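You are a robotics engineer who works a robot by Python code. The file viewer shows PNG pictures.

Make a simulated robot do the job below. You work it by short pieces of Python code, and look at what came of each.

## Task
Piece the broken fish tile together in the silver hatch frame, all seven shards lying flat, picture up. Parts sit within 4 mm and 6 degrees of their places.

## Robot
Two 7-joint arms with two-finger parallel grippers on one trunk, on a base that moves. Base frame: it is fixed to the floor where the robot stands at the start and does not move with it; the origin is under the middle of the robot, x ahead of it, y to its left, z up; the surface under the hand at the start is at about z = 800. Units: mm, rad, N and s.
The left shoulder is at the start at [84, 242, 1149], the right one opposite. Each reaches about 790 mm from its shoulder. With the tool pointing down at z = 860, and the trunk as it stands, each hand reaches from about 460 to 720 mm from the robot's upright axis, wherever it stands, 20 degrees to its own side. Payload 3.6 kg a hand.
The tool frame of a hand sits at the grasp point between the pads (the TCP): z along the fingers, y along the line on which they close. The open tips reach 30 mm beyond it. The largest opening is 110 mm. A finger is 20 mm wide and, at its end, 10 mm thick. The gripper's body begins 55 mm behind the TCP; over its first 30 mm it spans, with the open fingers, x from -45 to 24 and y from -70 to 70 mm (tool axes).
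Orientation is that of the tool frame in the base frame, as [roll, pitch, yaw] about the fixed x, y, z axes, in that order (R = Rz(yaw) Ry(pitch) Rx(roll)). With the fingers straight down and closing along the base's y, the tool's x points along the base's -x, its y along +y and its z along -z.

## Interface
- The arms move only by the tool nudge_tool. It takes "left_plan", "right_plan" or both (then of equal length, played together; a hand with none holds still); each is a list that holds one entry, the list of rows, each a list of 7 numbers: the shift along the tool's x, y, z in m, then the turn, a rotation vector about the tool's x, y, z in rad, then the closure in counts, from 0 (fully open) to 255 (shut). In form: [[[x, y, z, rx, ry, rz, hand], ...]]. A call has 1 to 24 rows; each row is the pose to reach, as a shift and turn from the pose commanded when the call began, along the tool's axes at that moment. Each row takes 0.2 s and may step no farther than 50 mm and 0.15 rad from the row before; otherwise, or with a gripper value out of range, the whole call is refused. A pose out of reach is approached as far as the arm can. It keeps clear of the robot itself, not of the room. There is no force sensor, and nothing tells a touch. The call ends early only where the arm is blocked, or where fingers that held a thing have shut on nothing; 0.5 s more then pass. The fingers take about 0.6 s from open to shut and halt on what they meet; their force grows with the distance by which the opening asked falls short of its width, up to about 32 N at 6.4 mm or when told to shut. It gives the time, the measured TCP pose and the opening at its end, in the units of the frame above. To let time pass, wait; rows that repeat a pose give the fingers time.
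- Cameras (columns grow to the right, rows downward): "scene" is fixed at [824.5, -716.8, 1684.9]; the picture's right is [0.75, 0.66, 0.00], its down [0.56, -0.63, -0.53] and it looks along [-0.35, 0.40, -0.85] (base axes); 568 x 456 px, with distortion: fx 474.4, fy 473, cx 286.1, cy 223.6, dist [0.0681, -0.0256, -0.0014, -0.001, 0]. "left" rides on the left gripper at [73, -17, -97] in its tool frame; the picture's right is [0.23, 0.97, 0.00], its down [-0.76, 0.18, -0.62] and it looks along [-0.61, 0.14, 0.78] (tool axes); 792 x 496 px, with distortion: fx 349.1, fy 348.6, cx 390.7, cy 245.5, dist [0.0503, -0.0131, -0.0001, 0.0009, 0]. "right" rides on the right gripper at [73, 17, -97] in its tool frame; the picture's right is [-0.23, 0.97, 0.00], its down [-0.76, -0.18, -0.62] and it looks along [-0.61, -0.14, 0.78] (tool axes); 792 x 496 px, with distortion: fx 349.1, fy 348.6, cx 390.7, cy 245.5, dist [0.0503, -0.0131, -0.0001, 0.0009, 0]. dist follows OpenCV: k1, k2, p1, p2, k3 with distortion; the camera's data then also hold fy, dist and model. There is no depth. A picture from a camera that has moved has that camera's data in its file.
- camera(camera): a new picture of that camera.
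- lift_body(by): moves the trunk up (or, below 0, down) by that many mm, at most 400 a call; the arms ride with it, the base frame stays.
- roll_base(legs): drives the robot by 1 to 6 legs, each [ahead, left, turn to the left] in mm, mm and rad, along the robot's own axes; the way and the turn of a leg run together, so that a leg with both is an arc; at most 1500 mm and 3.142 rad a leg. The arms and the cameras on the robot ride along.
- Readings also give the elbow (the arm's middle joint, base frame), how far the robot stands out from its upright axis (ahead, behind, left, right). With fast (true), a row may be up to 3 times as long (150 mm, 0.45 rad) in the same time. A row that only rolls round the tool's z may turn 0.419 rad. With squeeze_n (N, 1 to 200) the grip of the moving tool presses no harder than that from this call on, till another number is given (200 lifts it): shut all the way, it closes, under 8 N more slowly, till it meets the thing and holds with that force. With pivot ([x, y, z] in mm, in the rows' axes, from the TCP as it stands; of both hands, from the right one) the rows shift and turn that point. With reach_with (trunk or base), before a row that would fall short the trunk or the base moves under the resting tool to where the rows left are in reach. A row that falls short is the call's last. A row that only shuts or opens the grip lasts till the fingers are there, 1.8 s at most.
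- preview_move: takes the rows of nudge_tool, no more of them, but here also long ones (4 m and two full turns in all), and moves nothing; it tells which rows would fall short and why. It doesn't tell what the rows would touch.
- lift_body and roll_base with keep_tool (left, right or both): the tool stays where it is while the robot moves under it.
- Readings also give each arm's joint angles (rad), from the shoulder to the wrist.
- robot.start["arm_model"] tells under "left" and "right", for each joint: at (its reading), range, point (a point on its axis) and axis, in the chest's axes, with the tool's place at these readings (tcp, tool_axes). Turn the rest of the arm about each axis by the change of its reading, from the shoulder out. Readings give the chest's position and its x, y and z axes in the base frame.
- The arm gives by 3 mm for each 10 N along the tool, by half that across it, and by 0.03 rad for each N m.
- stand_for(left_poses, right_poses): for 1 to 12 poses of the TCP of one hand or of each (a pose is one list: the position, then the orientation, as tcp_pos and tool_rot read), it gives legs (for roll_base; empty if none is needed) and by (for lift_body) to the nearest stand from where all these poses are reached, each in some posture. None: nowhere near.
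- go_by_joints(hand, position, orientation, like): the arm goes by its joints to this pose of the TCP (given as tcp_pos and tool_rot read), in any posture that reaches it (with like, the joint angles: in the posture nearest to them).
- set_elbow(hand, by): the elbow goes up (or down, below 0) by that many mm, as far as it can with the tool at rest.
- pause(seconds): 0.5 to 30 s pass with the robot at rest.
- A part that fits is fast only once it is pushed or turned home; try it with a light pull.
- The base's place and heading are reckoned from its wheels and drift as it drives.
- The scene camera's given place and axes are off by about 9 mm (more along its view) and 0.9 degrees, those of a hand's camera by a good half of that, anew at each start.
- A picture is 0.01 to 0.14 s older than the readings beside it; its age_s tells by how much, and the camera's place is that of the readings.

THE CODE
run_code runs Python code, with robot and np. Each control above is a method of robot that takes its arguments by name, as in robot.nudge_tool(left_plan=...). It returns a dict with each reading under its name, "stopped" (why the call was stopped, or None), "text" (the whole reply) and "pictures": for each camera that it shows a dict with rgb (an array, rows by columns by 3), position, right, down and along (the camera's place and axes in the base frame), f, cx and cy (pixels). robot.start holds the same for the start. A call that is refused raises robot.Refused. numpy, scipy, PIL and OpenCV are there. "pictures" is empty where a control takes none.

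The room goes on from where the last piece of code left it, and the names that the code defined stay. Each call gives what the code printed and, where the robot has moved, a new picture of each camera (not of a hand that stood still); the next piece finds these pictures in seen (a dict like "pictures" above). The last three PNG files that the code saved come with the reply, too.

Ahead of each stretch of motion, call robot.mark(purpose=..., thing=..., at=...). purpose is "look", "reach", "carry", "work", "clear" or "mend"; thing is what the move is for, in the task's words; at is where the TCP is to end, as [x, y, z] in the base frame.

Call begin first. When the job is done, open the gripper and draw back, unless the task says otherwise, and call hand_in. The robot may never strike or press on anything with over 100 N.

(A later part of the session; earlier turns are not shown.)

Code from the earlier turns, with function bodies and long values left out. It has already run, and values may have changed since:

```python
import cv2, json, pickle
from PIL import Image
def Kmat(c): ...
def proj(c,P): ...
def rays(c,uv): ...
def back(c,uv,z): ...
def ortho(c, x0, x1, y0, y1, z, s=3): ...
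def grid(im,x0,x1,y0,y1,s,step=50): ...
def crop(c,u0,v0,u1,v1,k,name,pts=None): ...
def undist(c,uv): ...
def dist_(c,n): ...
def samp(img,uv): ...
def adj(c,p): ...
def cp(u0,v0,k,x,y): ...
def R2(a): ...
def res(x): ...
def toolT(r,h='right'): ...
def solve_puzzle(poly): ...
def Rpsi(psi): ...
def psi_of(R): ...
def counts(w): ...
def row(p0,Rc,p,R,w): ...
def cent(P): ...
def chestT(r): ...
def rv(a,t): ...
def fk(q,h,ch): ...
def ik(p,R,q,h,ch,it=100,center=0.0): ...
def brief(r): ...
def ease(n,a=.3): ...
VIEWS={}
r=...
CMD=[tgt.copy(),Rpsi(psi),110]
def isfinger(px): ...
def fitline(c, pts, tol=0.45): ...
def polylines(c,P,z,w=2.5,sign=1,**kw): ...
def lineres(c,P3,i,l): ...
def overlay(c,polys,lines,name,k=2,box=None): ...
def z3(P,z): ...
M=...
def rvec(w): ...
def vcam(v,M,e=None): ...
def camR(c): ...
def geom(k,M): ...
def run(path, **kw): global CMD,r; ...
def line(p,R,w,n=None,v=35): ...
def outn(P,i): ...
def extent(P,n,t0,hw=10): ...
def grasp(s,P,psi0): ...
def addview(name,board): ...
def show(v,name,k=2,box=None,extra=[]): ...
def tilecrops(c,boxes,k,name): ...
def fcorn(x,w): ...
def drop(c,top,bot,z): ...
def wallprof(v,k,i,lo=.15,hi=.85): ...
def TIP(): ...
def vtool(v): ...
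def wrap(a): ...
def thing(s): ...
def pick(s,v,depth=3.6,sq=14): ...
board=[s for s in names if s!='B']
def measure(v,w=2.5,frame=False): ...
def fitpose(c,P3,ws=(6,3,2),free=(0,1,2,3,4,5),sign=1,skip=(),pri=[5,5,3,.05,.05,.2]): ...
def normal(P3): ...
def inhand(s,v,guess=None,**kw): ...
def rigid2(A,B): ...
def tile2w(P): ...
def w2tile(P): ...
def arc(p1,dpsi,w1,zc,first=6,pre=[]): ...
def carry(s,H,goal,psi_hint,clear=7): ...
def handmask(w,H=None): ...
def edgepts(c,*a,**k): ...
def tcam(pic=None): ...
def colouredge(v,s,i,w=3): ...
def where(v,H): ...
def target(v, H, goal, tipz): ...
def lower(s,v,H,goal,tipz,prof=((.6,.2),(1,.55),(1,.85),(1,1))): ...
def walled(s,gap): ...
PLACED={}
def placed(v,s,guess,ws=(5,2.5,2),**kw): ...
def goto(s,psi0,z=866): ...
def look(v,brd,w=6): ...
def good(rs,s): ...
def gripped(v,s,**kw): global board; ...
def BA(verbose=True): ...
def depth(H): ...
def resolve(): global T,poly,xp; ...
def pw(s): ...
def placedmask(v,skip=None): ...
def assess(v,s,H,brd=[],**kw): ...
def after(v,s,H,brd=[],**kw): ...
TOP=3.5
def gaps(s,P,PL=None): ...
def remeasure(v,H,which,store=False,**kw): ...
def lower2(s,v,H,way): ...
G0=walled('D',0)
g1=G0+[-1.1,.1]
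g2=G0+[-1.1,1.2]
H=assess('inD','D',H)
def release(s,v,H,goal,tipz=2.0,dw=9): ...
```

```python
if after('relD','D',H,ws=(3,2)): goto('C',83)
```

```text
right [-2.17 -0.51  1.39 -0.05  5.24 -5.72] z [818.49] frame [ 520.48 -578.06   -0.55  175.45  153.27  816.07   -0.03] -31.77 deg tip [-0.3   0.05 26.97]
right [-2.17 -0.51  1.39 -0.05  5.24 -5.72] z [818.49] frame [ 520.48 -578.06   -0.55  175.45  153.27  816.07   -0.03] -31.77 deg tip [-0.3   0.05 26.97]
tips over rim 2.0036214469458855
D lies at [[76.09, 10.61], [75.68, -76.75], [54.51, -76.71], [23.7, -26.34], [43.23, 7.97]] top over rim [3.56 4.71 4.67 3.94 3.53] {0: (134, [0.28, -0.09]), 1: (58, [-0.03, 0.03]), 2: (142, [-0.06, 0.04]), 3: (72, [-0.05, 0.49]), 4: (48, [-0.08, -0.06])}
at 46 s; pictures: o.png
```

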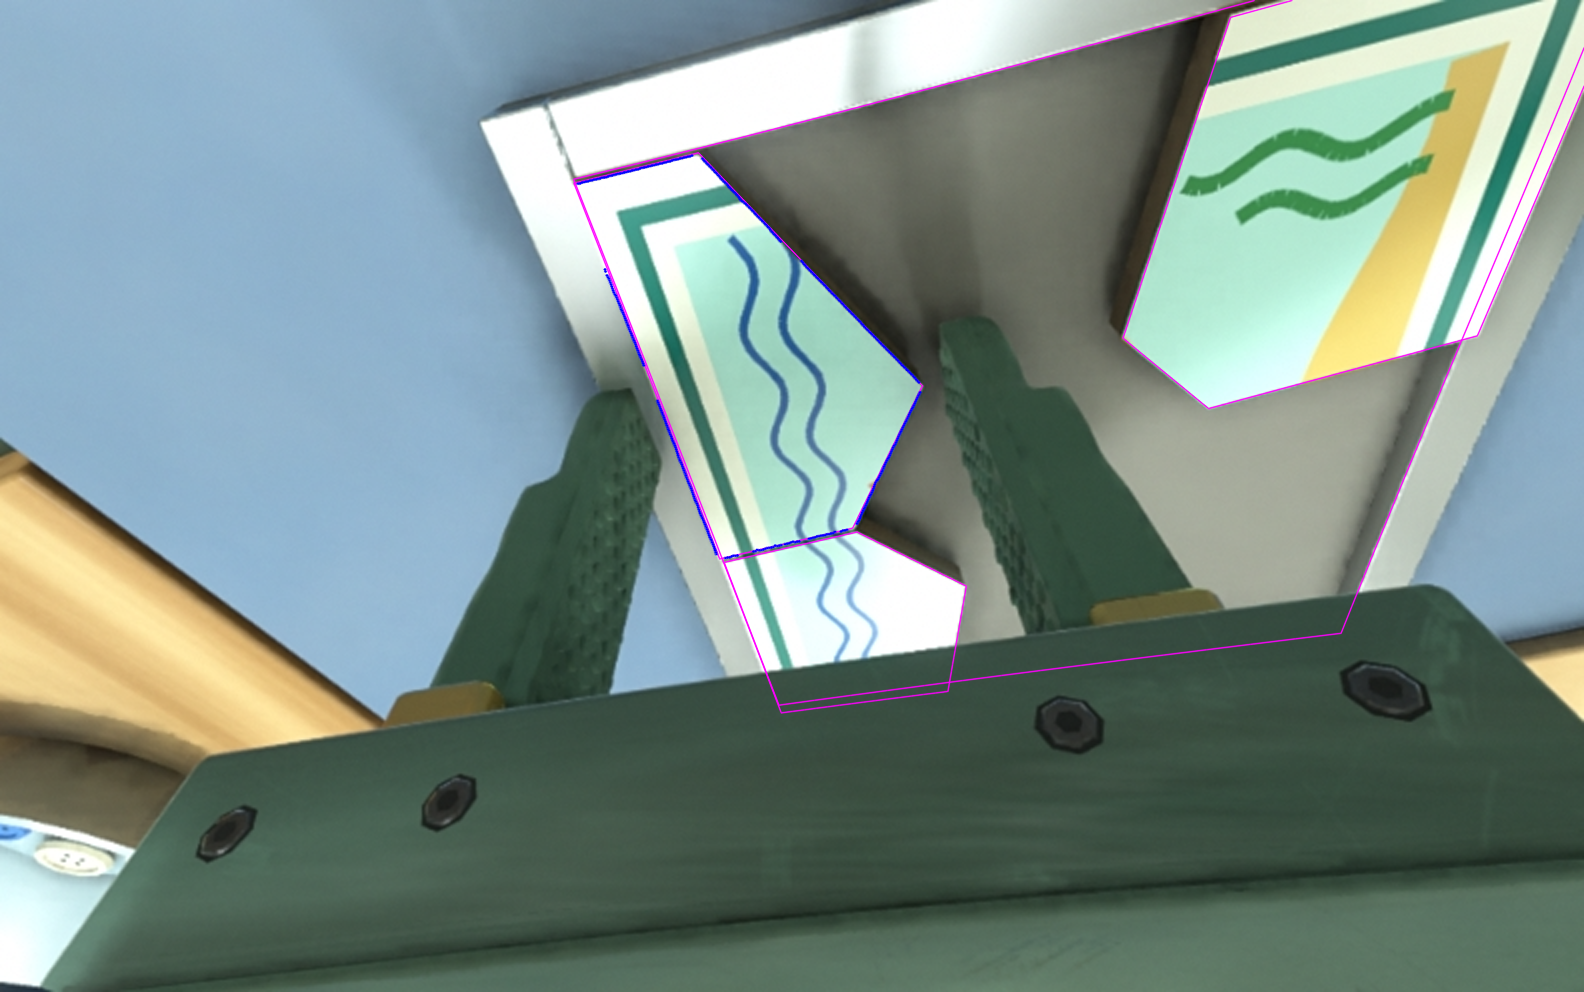

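```python
Wf,L=placed('relD','D',pw('D'),ws=(3,2),free=(0,1,5))
Wf,L=placed('relD','D',pw('D'),ws=(3,2),free=(0,1,2,5))
crop(seen['right'],260,50,400,150,9,'c1.png'); crop(VIEWS['inD']['c'],260,50,400,150,9,'c2.png')
c=vcam('relD',M)
def sideprof(c,P,i,lo,hi):
    seg=P[i]+(P[(i+1)%len(P)]-P[i])*np.linspace(lo,hi,60)[:,None]; hs=np.arange(-3,14,1.)
    return samp(c['_f'],proj(c,seg[None]-hs[:,None,None]*[0,0,1])).mean(1).mean(1).round().astype(int)
print(np.arange(-3,14)); print(sideprof(c,Wf,1,.2,.8))
```

```text
D lies at [[76.02, 10.87], [75.94, -76.49], [54.77, -76.52], [23.77, -26.26], [43.17, 8.12]] top over rim [3.5 3.5 3.5 3.5 3.5] {0: (135, [0.49, 0.24]), 1: (57, [-0.02, -0.08]), 2: (141, [0.04, 0.06]), 3: (72, [0.25, 0.43]), 4: (49, [-0.31, -0.38])}
D lies at [[76.01, 10.83], [75.91, -76.53], [54.74, -76.56], [23.76, -26.3], [43.16, 8.08]] top over rim [3.68 3.68 3.68 3.68 3.68] {0: (134, [0.4, 0.14]), 1: (58, [-0.05, -0.1]), 2: (141, [0.04, 0.07]), 3: (73, [0.1, 0.3]), 4: (48, [-0.49, -0.56])}
[-3 -2 -1  0  1  2  3  4  5  6  7  8  9 10 11 12 13]
[255 254 237 180 119  90  95 128 176 221 248 255 255 255 255 255 255]
at 46 s; pictures: c1.png, c2.png
```

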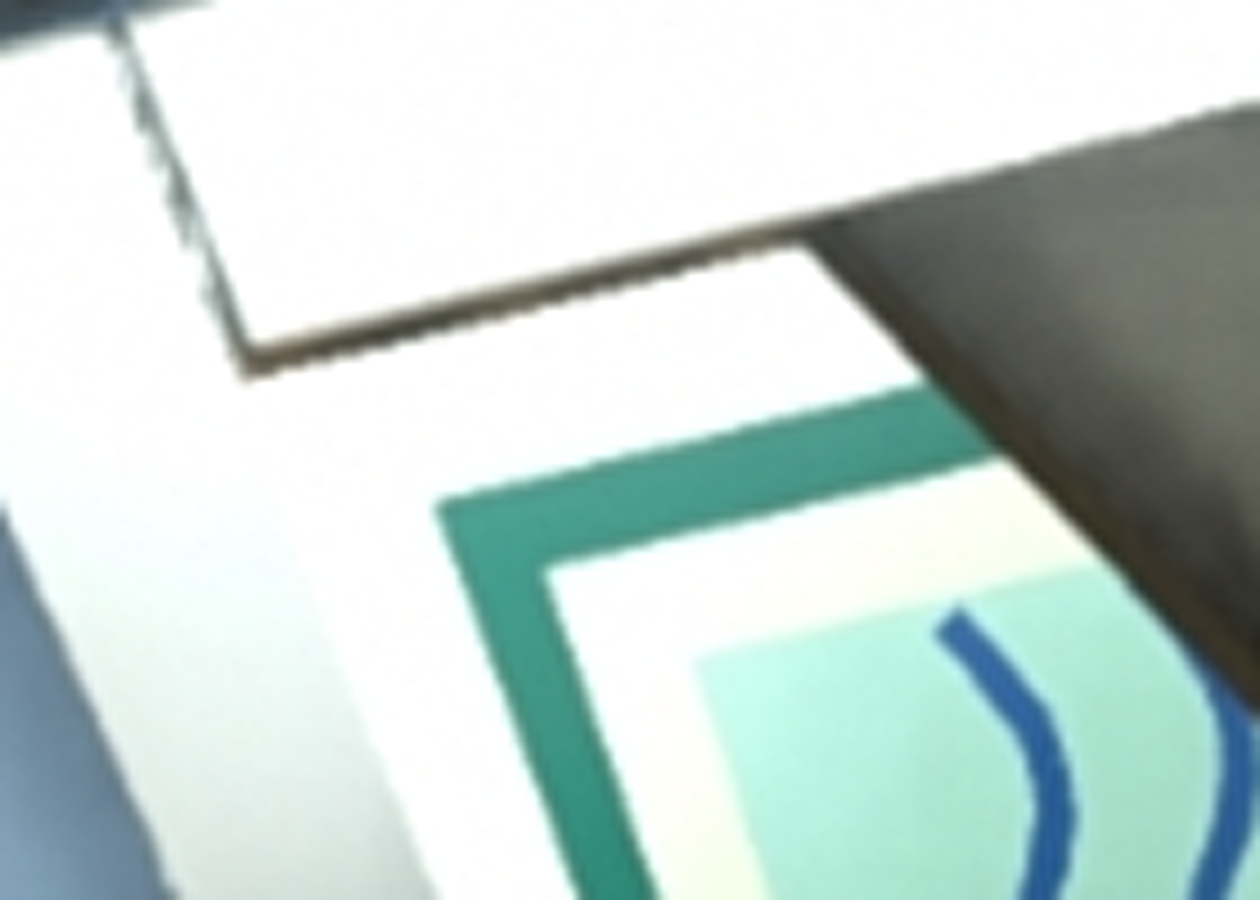

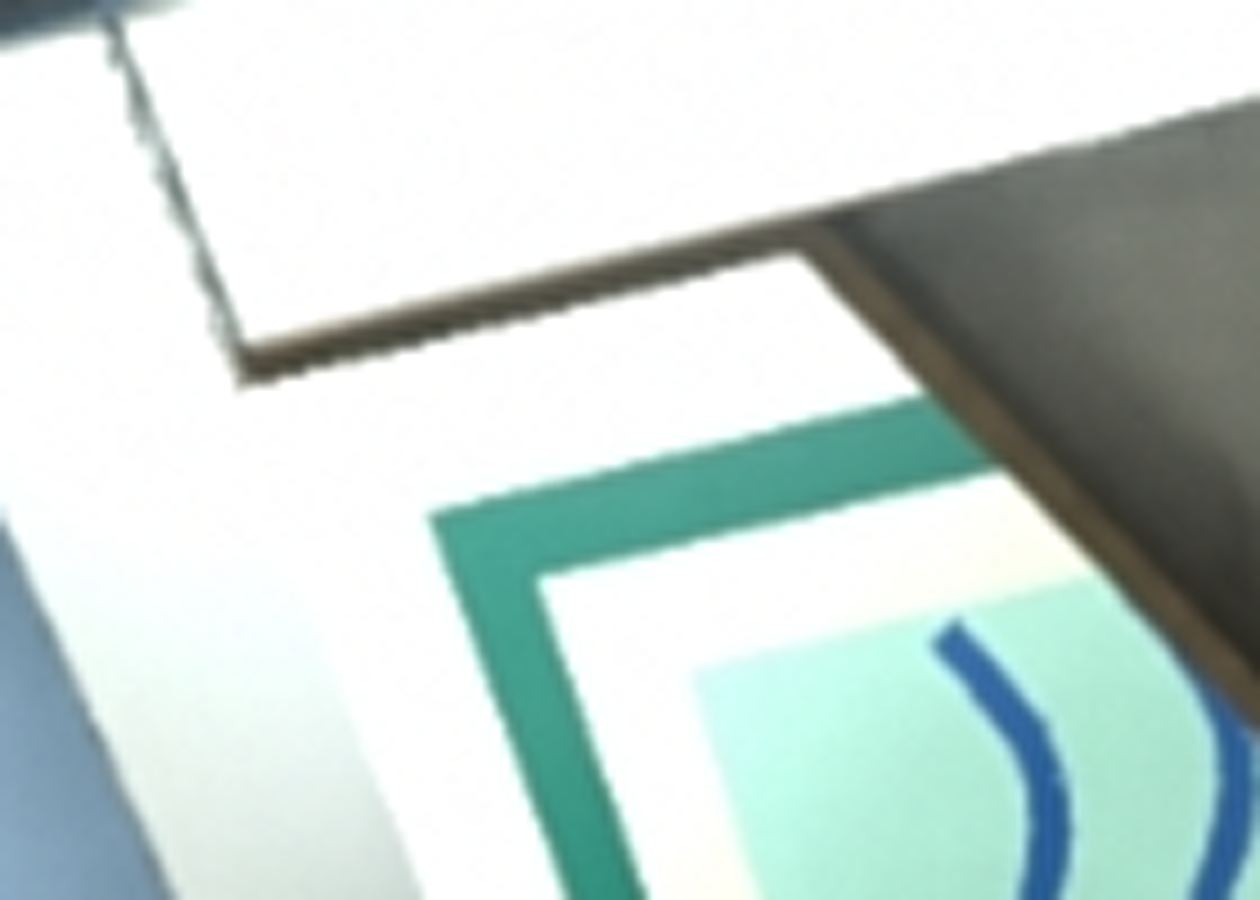

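```python
PLACED['D']=w2tile(Wf)
def after(v,s,H,brd=[],**kw):
    addview(v,brd); V=VIEWS[v]
    def guess():
        p,R=vtool(v); W=H@R.T+p; W[:,2]=M['fr'][5]+TOP; return W,(W-p)@R
    for w in(5,2):
        V['c']['_mask']=handmask(r['right_grip_width'],guess()[1])|placedmask(v); measure(v,w,True); BA(False)
    V['c']['_mask']=handmask(r['right_grip_width'])
    p,R=vtool(v); print('tips over rim',(p+R@TIP())[2]-M['fr'][5])
    W6,L=placed(v,s,guess()[0],ws=(3,2),**kw)
    W,L=placed(v,s,guess()[0],ws=(3,2),free=(0,1,5),**kw); PLACED[s]=w2tile(W); overlay(vcam(v,M),[pw(t) for t in PLACED]+[geom('I',M)],list(L.values()),'o.png',2)
    print(gaps(s,PLACED[s]))
    return np.abs(W6[:,2]-M['fr'][5]-TOP).max()<1.3
TOP=3.65
goto('C',83)
```

```text
[ 514.38 -336.  ] [82.42 24.03] 56.46810769048375
every row is in reach
t 48.4 stop None tcp [ 513.2 -337.7  866.3] psi 82.37 tilt [-2.17  3.32] w 69.4 q [1.393, 0.881, -1.393, 1.801, 1.915, -1.843, 0.051] chest [86.8, -81.1, 1154.1] base [20.6, -83.7, -0.003]
  read-cmd [-1.19 -1.39  0.3 ] [ 3.32  2.17 -0.84] []
at 48 s; pictures: scene, right
```

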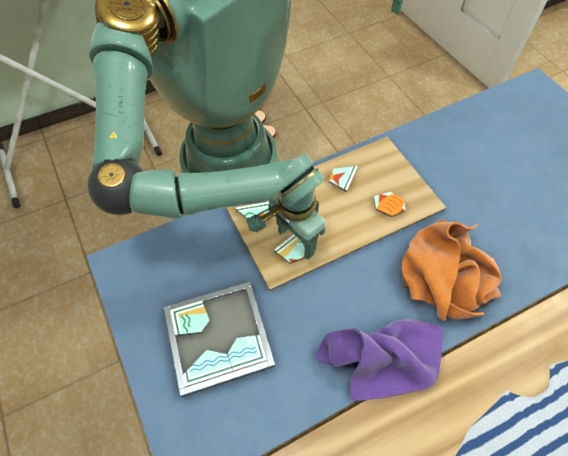

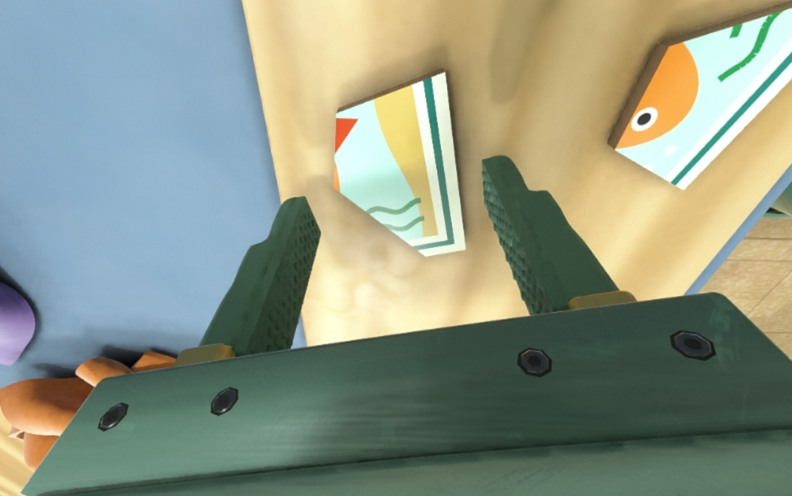

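```python
rs=look('hovC',board); colouredge('hovC','C',2,2); BA(False); show('hovC','hov.png')
```

```text
right [-2.15 -0.5   1.42  0.03  5.24 -5.69] z [818.42] frame [ 520.51 -578.04   -0.55  175.44  153.25  816.07   -0.03] -31.77 deg tip [-0.33  0.07 26.99]
right [-2.15 -0.5   1.42  0.04  5.24 -5.69] z [818.42] frame [ 520.51 -578.04   -0.55  175.43  153.25  816.07   -0.03] -31.77 deg tip [-0.33  0.07 26.99]
e [-0.56 -0.25  0.03 -0.09 -0.18 -0.16]
{'A': {}, 'C': {0: (34, [-0.11, -0.07]), 1: (101, [0.04, 0.04]), 3: (104, [-0.04, -0.02]), 4: (172, [0.11, -0.04])}, 'E': {}, 'G': {0: (69, [0.05, -0.01]), 1: (102, [0.07, 0.03]), 2: (111, [-0.01, 0.07]), 3: (146, [0.04, 0.06])}}
right [-2.16 -0.5   1.43  0.04  5.29 -5.65] z [818.41] frame [ 520.51 -578.03   -0.55  175.44  153.25  816.06   -0.03] -31.77 deg tip [-0.33  0.07 27.  ]
at 48 s; pictures: hov.png
```

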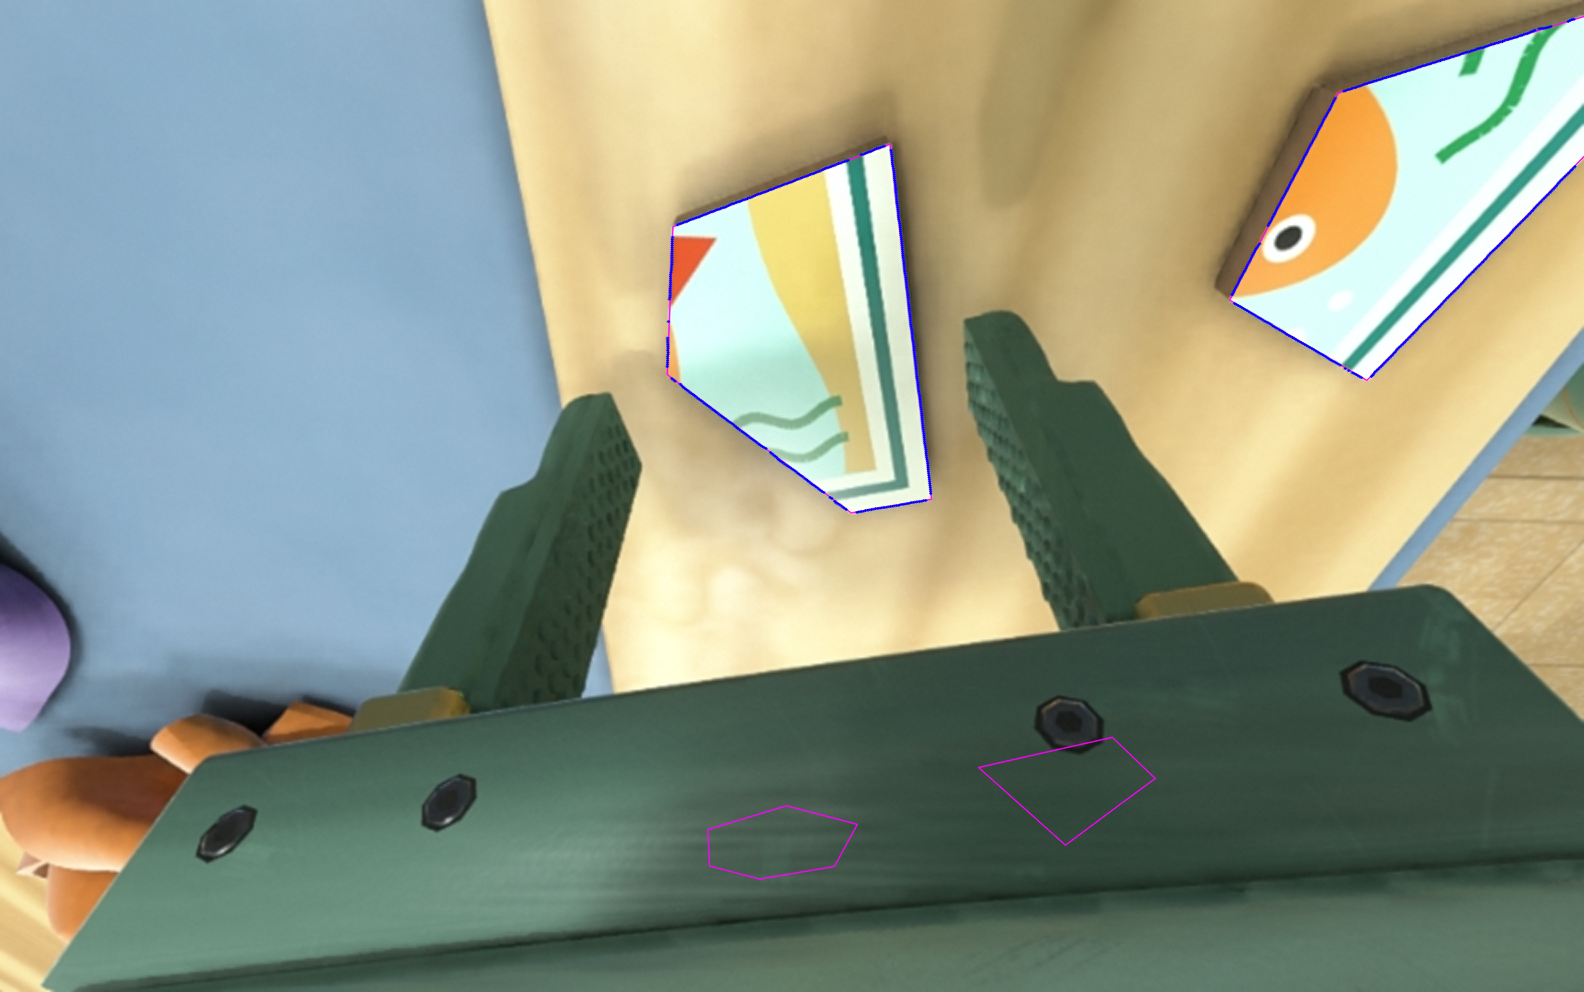

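```python
pick('C','hovC',depth=2.5)
```

```text
shift [  1.01   1.63 -23.63] 0.14127987047434223 width 56.54456702201685
t 50.6 stop None tcp [ 514.3 -334.9  843.1] psi 82.77 tilt [-1.71 -0.79] w 55.8 q [1.344, 0.859, -1.396, 1.766, 1.847, -1.798, 0.014] chest [86.9, -80.9, 1154.1] base [20.6, -83.7, -0.003]
  read-cmd [-1.1  -0.22  0.73] [-0.79  1.71  3.69] []
at 51 s; pictures: scene, right
```

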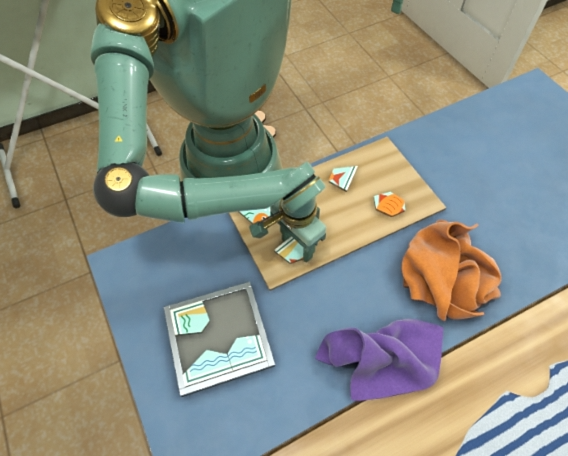

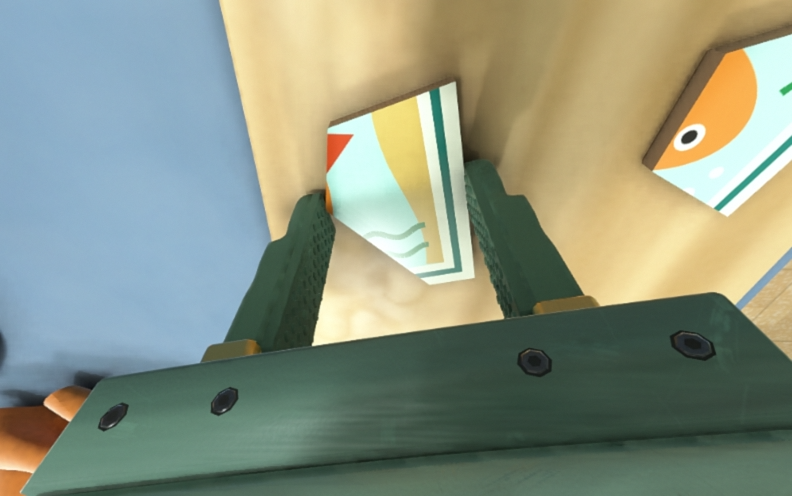

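```python
H=gripped('gripC','C',skip=(2,)); measure('gripC',4); BA(False); measure('gripC',2); BA(False)
H,L=inhand('C','gripC',guess=H,ws=(3,2),skip=(2,)); resolve()
print(gaps('C',walled('C',0)))
if depth(H)>1.3 and abs(r['right_grip_width']-56)<2: carry('C',H,walled('C',.8),58,clear=6)
```

```text
in hand: depth 2.74 tilt deg [-0.1  -0.35] moved [ 1.75 -0.14 -0.58] {0: (39, [0.01, -0.04]), 1: (109, [0.04, -0.01]), 3: (119, [-0.01, 0.01]), 4: (135, [-0.0, 0.01])}
right [-2.18 -0.51  1.43  0.02  5.29 -5.66] z [818.42] frame [ 520.49 -578.04   -0.55  175.43  153.25  816.06   -0.03] -31.77 deg tip [-0.32  0.04 27.  ]
right [-2.18 -0.51  1.43  0.01  5.29 -5.66] z [818.42] frame [ 520.49 -578.04   -0.55  175.43  153.25  816.06   -0.03] -31.76 deg tip [-0.32  0.04 27.  ]
in hand: depth 2.74 tilt deg [-0.1  -0.35] moved [ 0.01 -0.02 -0.  ] {0: (39, [0.01, -0.04]), 1: (109, [0.04, -0.01]), 3: (119, [-0.01, 0.01]), 4: (135, [-0.0, 0.01])}
puzzle gap, half size [ 0.76 76.06] 0.2411698385502694
{'wall4': array([ 0.01, -0.01]), 'wall0': array([-0.02,  0.02]), 'B': array([1.53, 1.8 ])}
to [ 494.08 -530.15] 854.3411898741681 58.395766287586625 -24.16184673305541
every row is in reach
t 52.5 stop None tcp [ 498.3 -530.5  855.2] psi 58.42 tilt [-0.11  4.77] w 55.8 q [1.283, 1.244, -1.307, 1.628, 1.922, -1.672, -0.136] chest [87.1, -81.1, 1154.1] base [20.6, -83.7, -0.003]
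  read-cmd [ 4.22 -0.35  0.86] [4.77 0.11 0.4 ] []
at 53 s; pictures: scene, right, o.png
```

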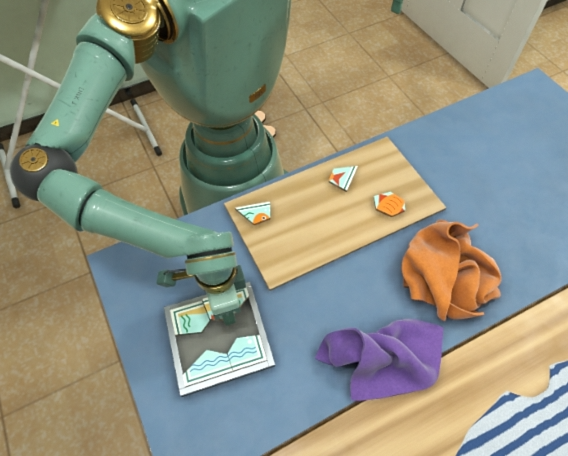

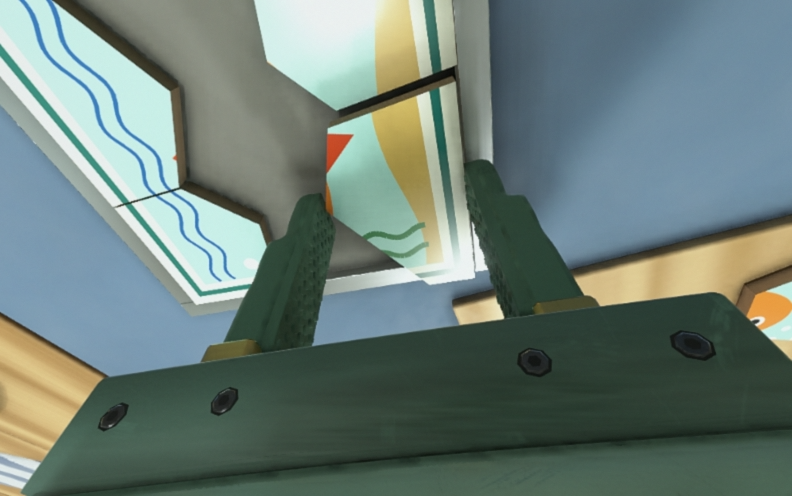

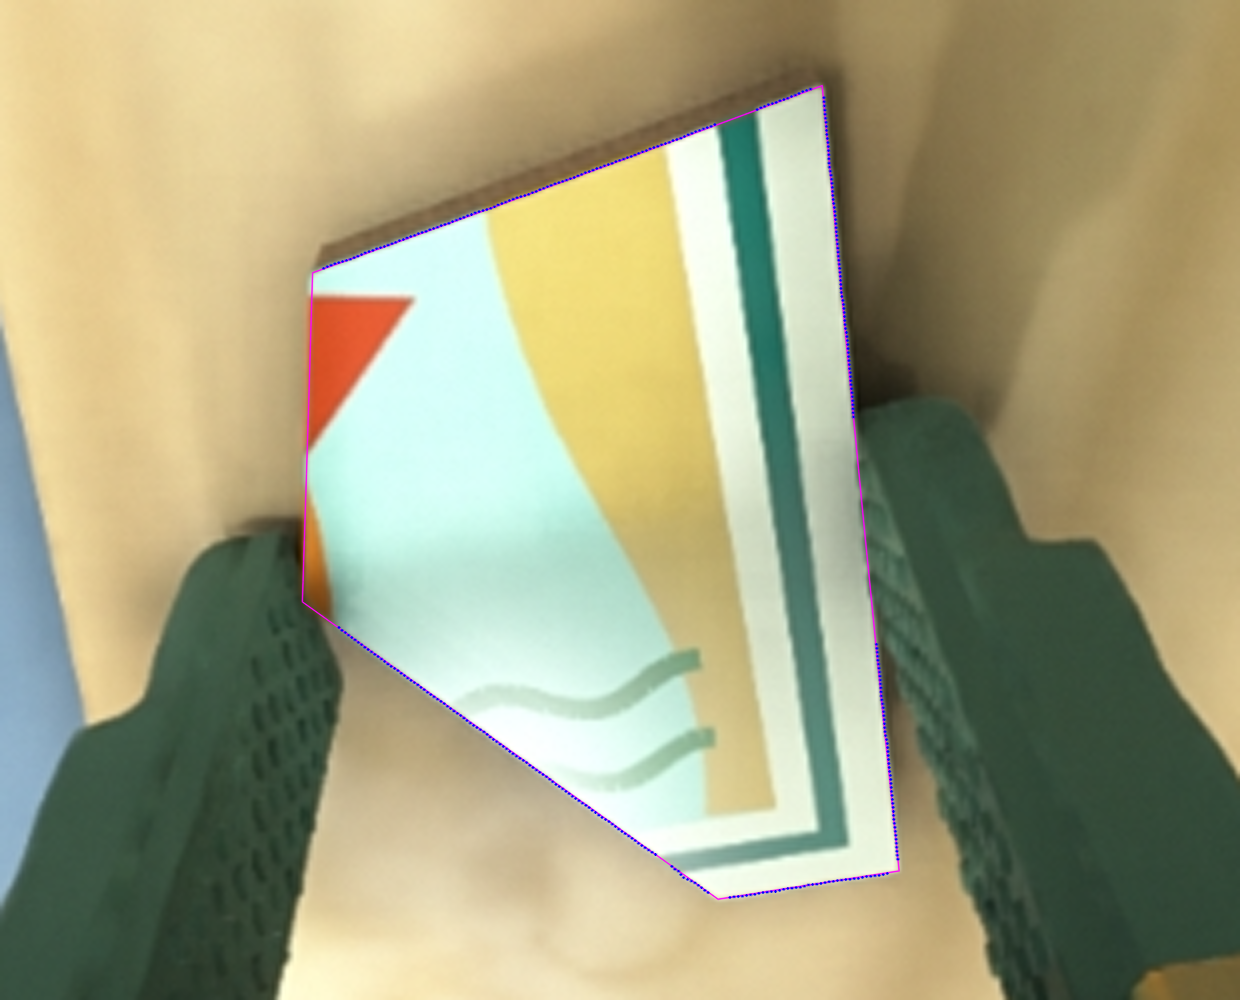

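```python
H=assess('overC','C',H,skip=(2,)); PL=remeasure('overC',H,['B','F','D'])
print(gaps('C',w2tile(where('overC',H)))); p,R=vtool('overC'); print(p-CMD[0])
```

```text
right [-2.14 -0.51  1.54  0.08  5.29 -5.71] z [818.24] frame [ 520.46 -578.14   -0.55  175.48  153.28  815.89   -0.03] -31.77 deg tip [-0.39  0.07 27.1 ]
right [-2.14 -0.51  1.54  0.07  5.29 -5.71] z [818.24] frame [ 520.46 -578.14   -0.55  175.48  153.28  815.89   -0.03] -31.77 deg tip [-0.39  0.07 27.1 ]
e [ 0.51  1.58  0.74  0.41 -0.25  2.44]
{'O': {0: (98, [0.2, 0.02]), 1: (251, [0.21, -0.12])}, 'I': {0: (70, [-0.08, -0.33]), 3: (84, [-0.14, 0.16])}}
in hand: depth 2.78 tilt deg [-0.1  -0.01] moved [-0.08 -0.01  0.04] {0: (39, [0.06, -0.06]), 1: (76, [-0.01, 0.0]), 3: (119, [-0.04, 0.04]), 4: (132, [0.01, -0.02])}
tile coords [[-73.78, 76.85], [-52.15, 76.87], [-17.05, 25.55], [-28.98, -6.19], [-73.46, -11.58]] bottom over rim [7.44 7.39 6.99 6.84 6.93] tips over rim 12.31
B lies at [[-75.5, -76.26], [-75.73, -13.57], [-31.2, -8.07], [-13.58, -28.07], [-23.97, -76.12]] top over rim [3.65 3.65 3.65 3.65 3.65] {0: (53, [-0.14, -0.0]), 1: (114, [-0.04, -0.04]), 2: (73, [0.01, 0.08]), 3: (54, [-0.09, -0.13])}
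   change [ 0.14 -0.07]
F lies at [[75.53, 12.01], [42.56, 9.45], [18.95, 33.4], [26.92, 75.94], [75.87, 75.62]] top over rim [3.65 3.65 3.65 3.65 3.65] {0: (28, [-0.21, -0.07]), 1: (80, [0.21, 0.14]), 3: (24, [0.06, -0.09]), 4: (120, [0.24, 0.05])}
   change [0.19 0.06]
D lies at [[75.71, 10.98], [75.64, -76.38], [54.48, -76.41], [23.47, -26.17], [42.85, 8.22]] top over rim [3.65 3.65 3.65 3.65 3.65] {0: (161, [-0.09, -0.19]), 2: (138, [-0.12, -0.17]), 3: (85, [0.0, 0.03]), 4: (30, [-0.14, -0.14])}
   change [-0.29  0.15]
tile coords [[-73.78, 76.85], [-52.15, 76.87], [-17.05, 25.55], [-28.98, -6.19], [-73.46, -11.58]] bottom over rim [7.44 7.39 6.99 6.84 6.93] tips over rim 12.31
{'wall4': array([3.18, 2.86]), 'wall0': array([-0.21, -0.23]), 'B': array([1.5 , 1.61])}
[ 2.4  -0.53  0.95]
at 53 s; pictures: o.png
```

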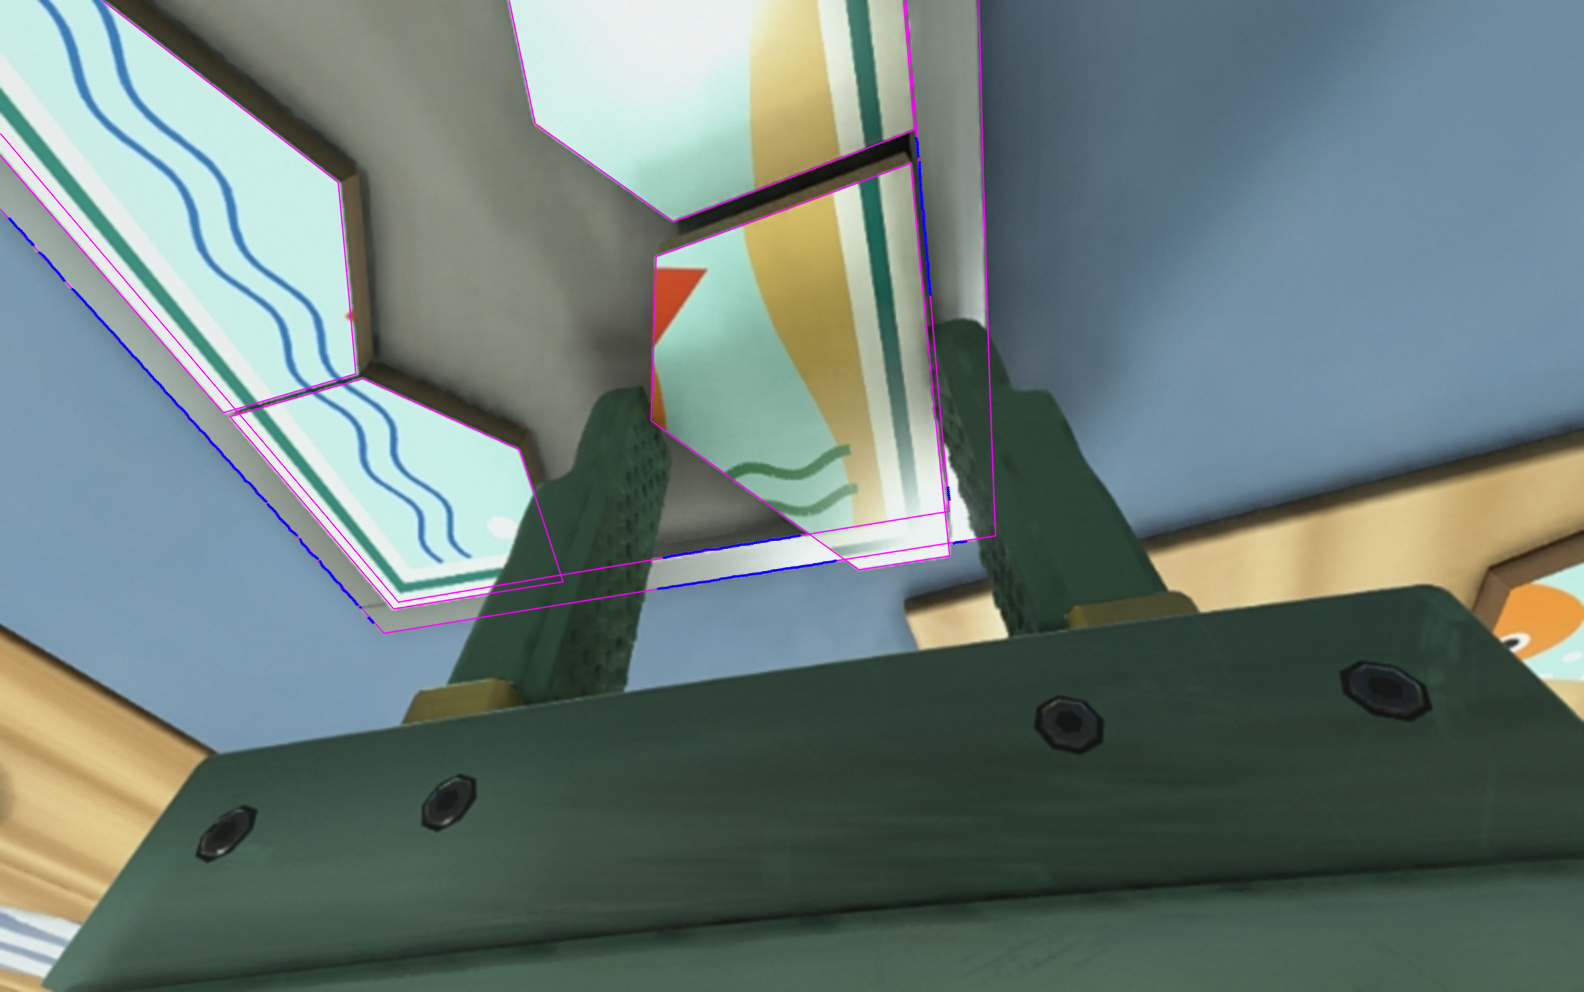

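```python
rc=robot.camera(camera='right'); cc=rc['pictures']['right']; print(cc['position']-seen['right']['position'],np.abs(cv2.GaussianBlur(cc['rgb'].astype(float)-seen['right']['rgb'],(0,0),1)).max())
G0=walled('C',0); g1=G0+[1.6,-.6]; print(gaps('C',g1))
if np.abs(cc['position']-seen['right']['position']).max()<.4: lower2('C','overC',H,[(g1+[.5,.2],11.5),(g1,9.2),(g1,6.9)])
```

```text
[0. 0. 0.] 4.192520653852373
{'wall4': array([1.61, 1.59]), 'wall0': array([0.58, 0.62]), 'B': array([0.76, 1.03])}
correction [-1.16 -0.08 -0.81] -0.20 deg
correction [-1.69  0.01 -3.11] -0.20 deg
correction [-1.69  0.01 -5.41] -0.20 deg
t 53.6 stop None tcp [ 494.7 -529.6  849.2] psi 58.42 tilt [0.54 2.01] w 55.8 q [1.271, 1.244, -1.311, 1.632, 1.908, -1.655, -0.138] chest [86.9, -80.9, 1154.1] base [20.6, -83.7, -0.003]
  read-cmd [2.31 0.54 0.27] [ 2.01 -0.55  3.93] []
at 54 s; pictures: scene, right
```

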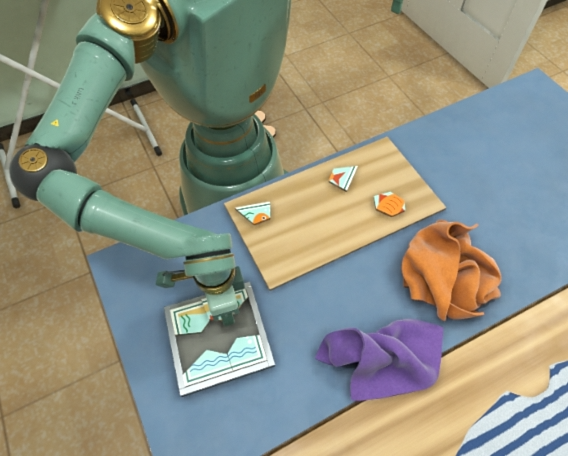

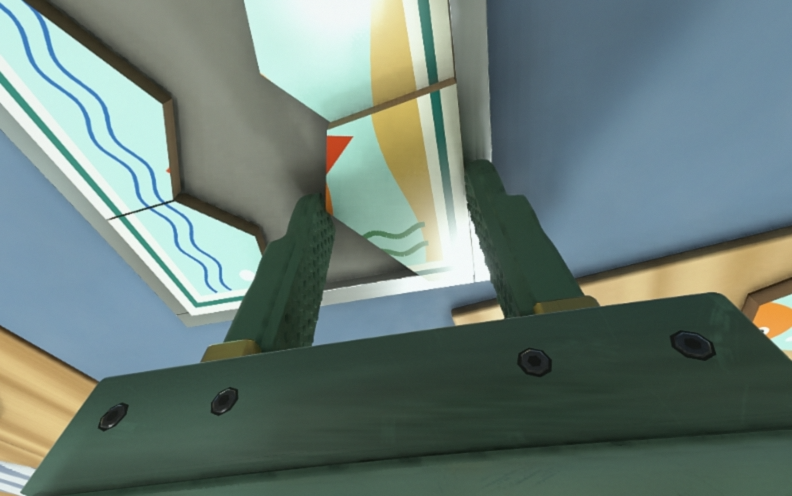

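```python
H0=H.copy()
H=assess('midC','C',H,skip=(2,)); PL=remeasure('midC',H,['B','F','D'])
print(gaps('C',w2tile(where('midC',H)))); p,R=vtool('midC'); print(p-CMD[0])
a=VIEWS['overC']['c']['rgb'][60:300,310:500]; b=seen['right']['rgb'][60:300,310:500]
Image.fromarray(cv2.resize(np.hstack([a,b]),None,fx=4,fy=4,interpolation=cv2.INTER_CUBIC)).save('c1.png')
```

```text
right [-2.15 -0.49  1.54  0.1   5.14 -5.67] z [818.23] frame [ 520.41 -578.11   -0.55  175.47  153.27  815.87   -0.03] -31.78 deg tip [-0.39  0.03 27.09]
right [-2.15 -0.49  1.54  0.1   5.14 -5.67] z [818.23] frame [ 520.41 -578.11   -0.55  175.47  153.27  815.87   -0.03] -31.78 deg tip [-0.39  0.03 27.09]
e [ 0.67 -0.53  0.68 -0.91 -1.1   0.08]
{'O': {0: (162, [0.05, 0.11]), 1: (241, [-0.0, -0.04])}, 'I': {0: (84, [-0.01, -0.16])}}
in hand: depth 2.37 tilt deg [ 2.2  -0.44] moved [-0.24 -0.13  0.6 ] {1: (92, [-0.0, 0.0]), 3: (120, [0.0, -0.0]), 4: (68, [-0.0, 0.0])}
tile coords [[-74.42, 75.86], [-52.79, 75.8], [-17.9, 24.38], [-29.96, -7.3], [-74.46, -12.51]] bottom over rim [-1.71 -1.54  0.58  1.62  1.47] tips over rim 5.90
B lies at [[-75.79, -74.65], [-74.62, -11.96], [-29.98, -7.46], [-12.81, -27.84], [-24.27, -75.66]] top over rim [3.65 3.65 3.65 3.65 3.65] {0: (69, [-1.01, -0.28]), 2: (74, [-0.77, 0.08]), 3: (67, [-0.66, -0.14])}
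   change [0.64 0.83]
F lies at [[75.47, 12.84], [42.5, 10.23], [18.84, 34.12], [26.73, 76.68], [75.69, 76.46]] top over rim [3.65 3.65 3.65 3.65 3.65] {0: (29, [-0.17, 0.02]), 1: (81, [0.08, 0.07]), 4: (117, [0.16, -0.0])}
   change [0.07 0.84]
D lies at [[75.66, 11.95], [76.17, -75.41], [55.0, -75.58], [23.67, -25.54], [42.83, 8.98]] top over rim [3.65 3.65 3.65 3.65 3.65] {0: (146, [-0.27, -0.61]), 2: (147, [-0.42, -0.63]), 3: (86, [0.08, -0.02]), 4: (31, [-0.28, -0.45])}
   change [-0.05  0.98]
tile coords [[-74.42, 75.86], [-52.79, 75.8], [-17.9, 24.38], [-29.96, -7.3], [-74.46, -12.51]] bottom over rim [-1.71 -1.54  0.58  1.62  1.47] tips over rim 5.90
{'wall4': array([2.18, 2.22]), 'wall0': array([0.78, 0.83]), 'B': array([0.52, 0.81])}
[ 2.52 -1.04 -0.08]
at 54 s; pictures: o.png, c1.png
```

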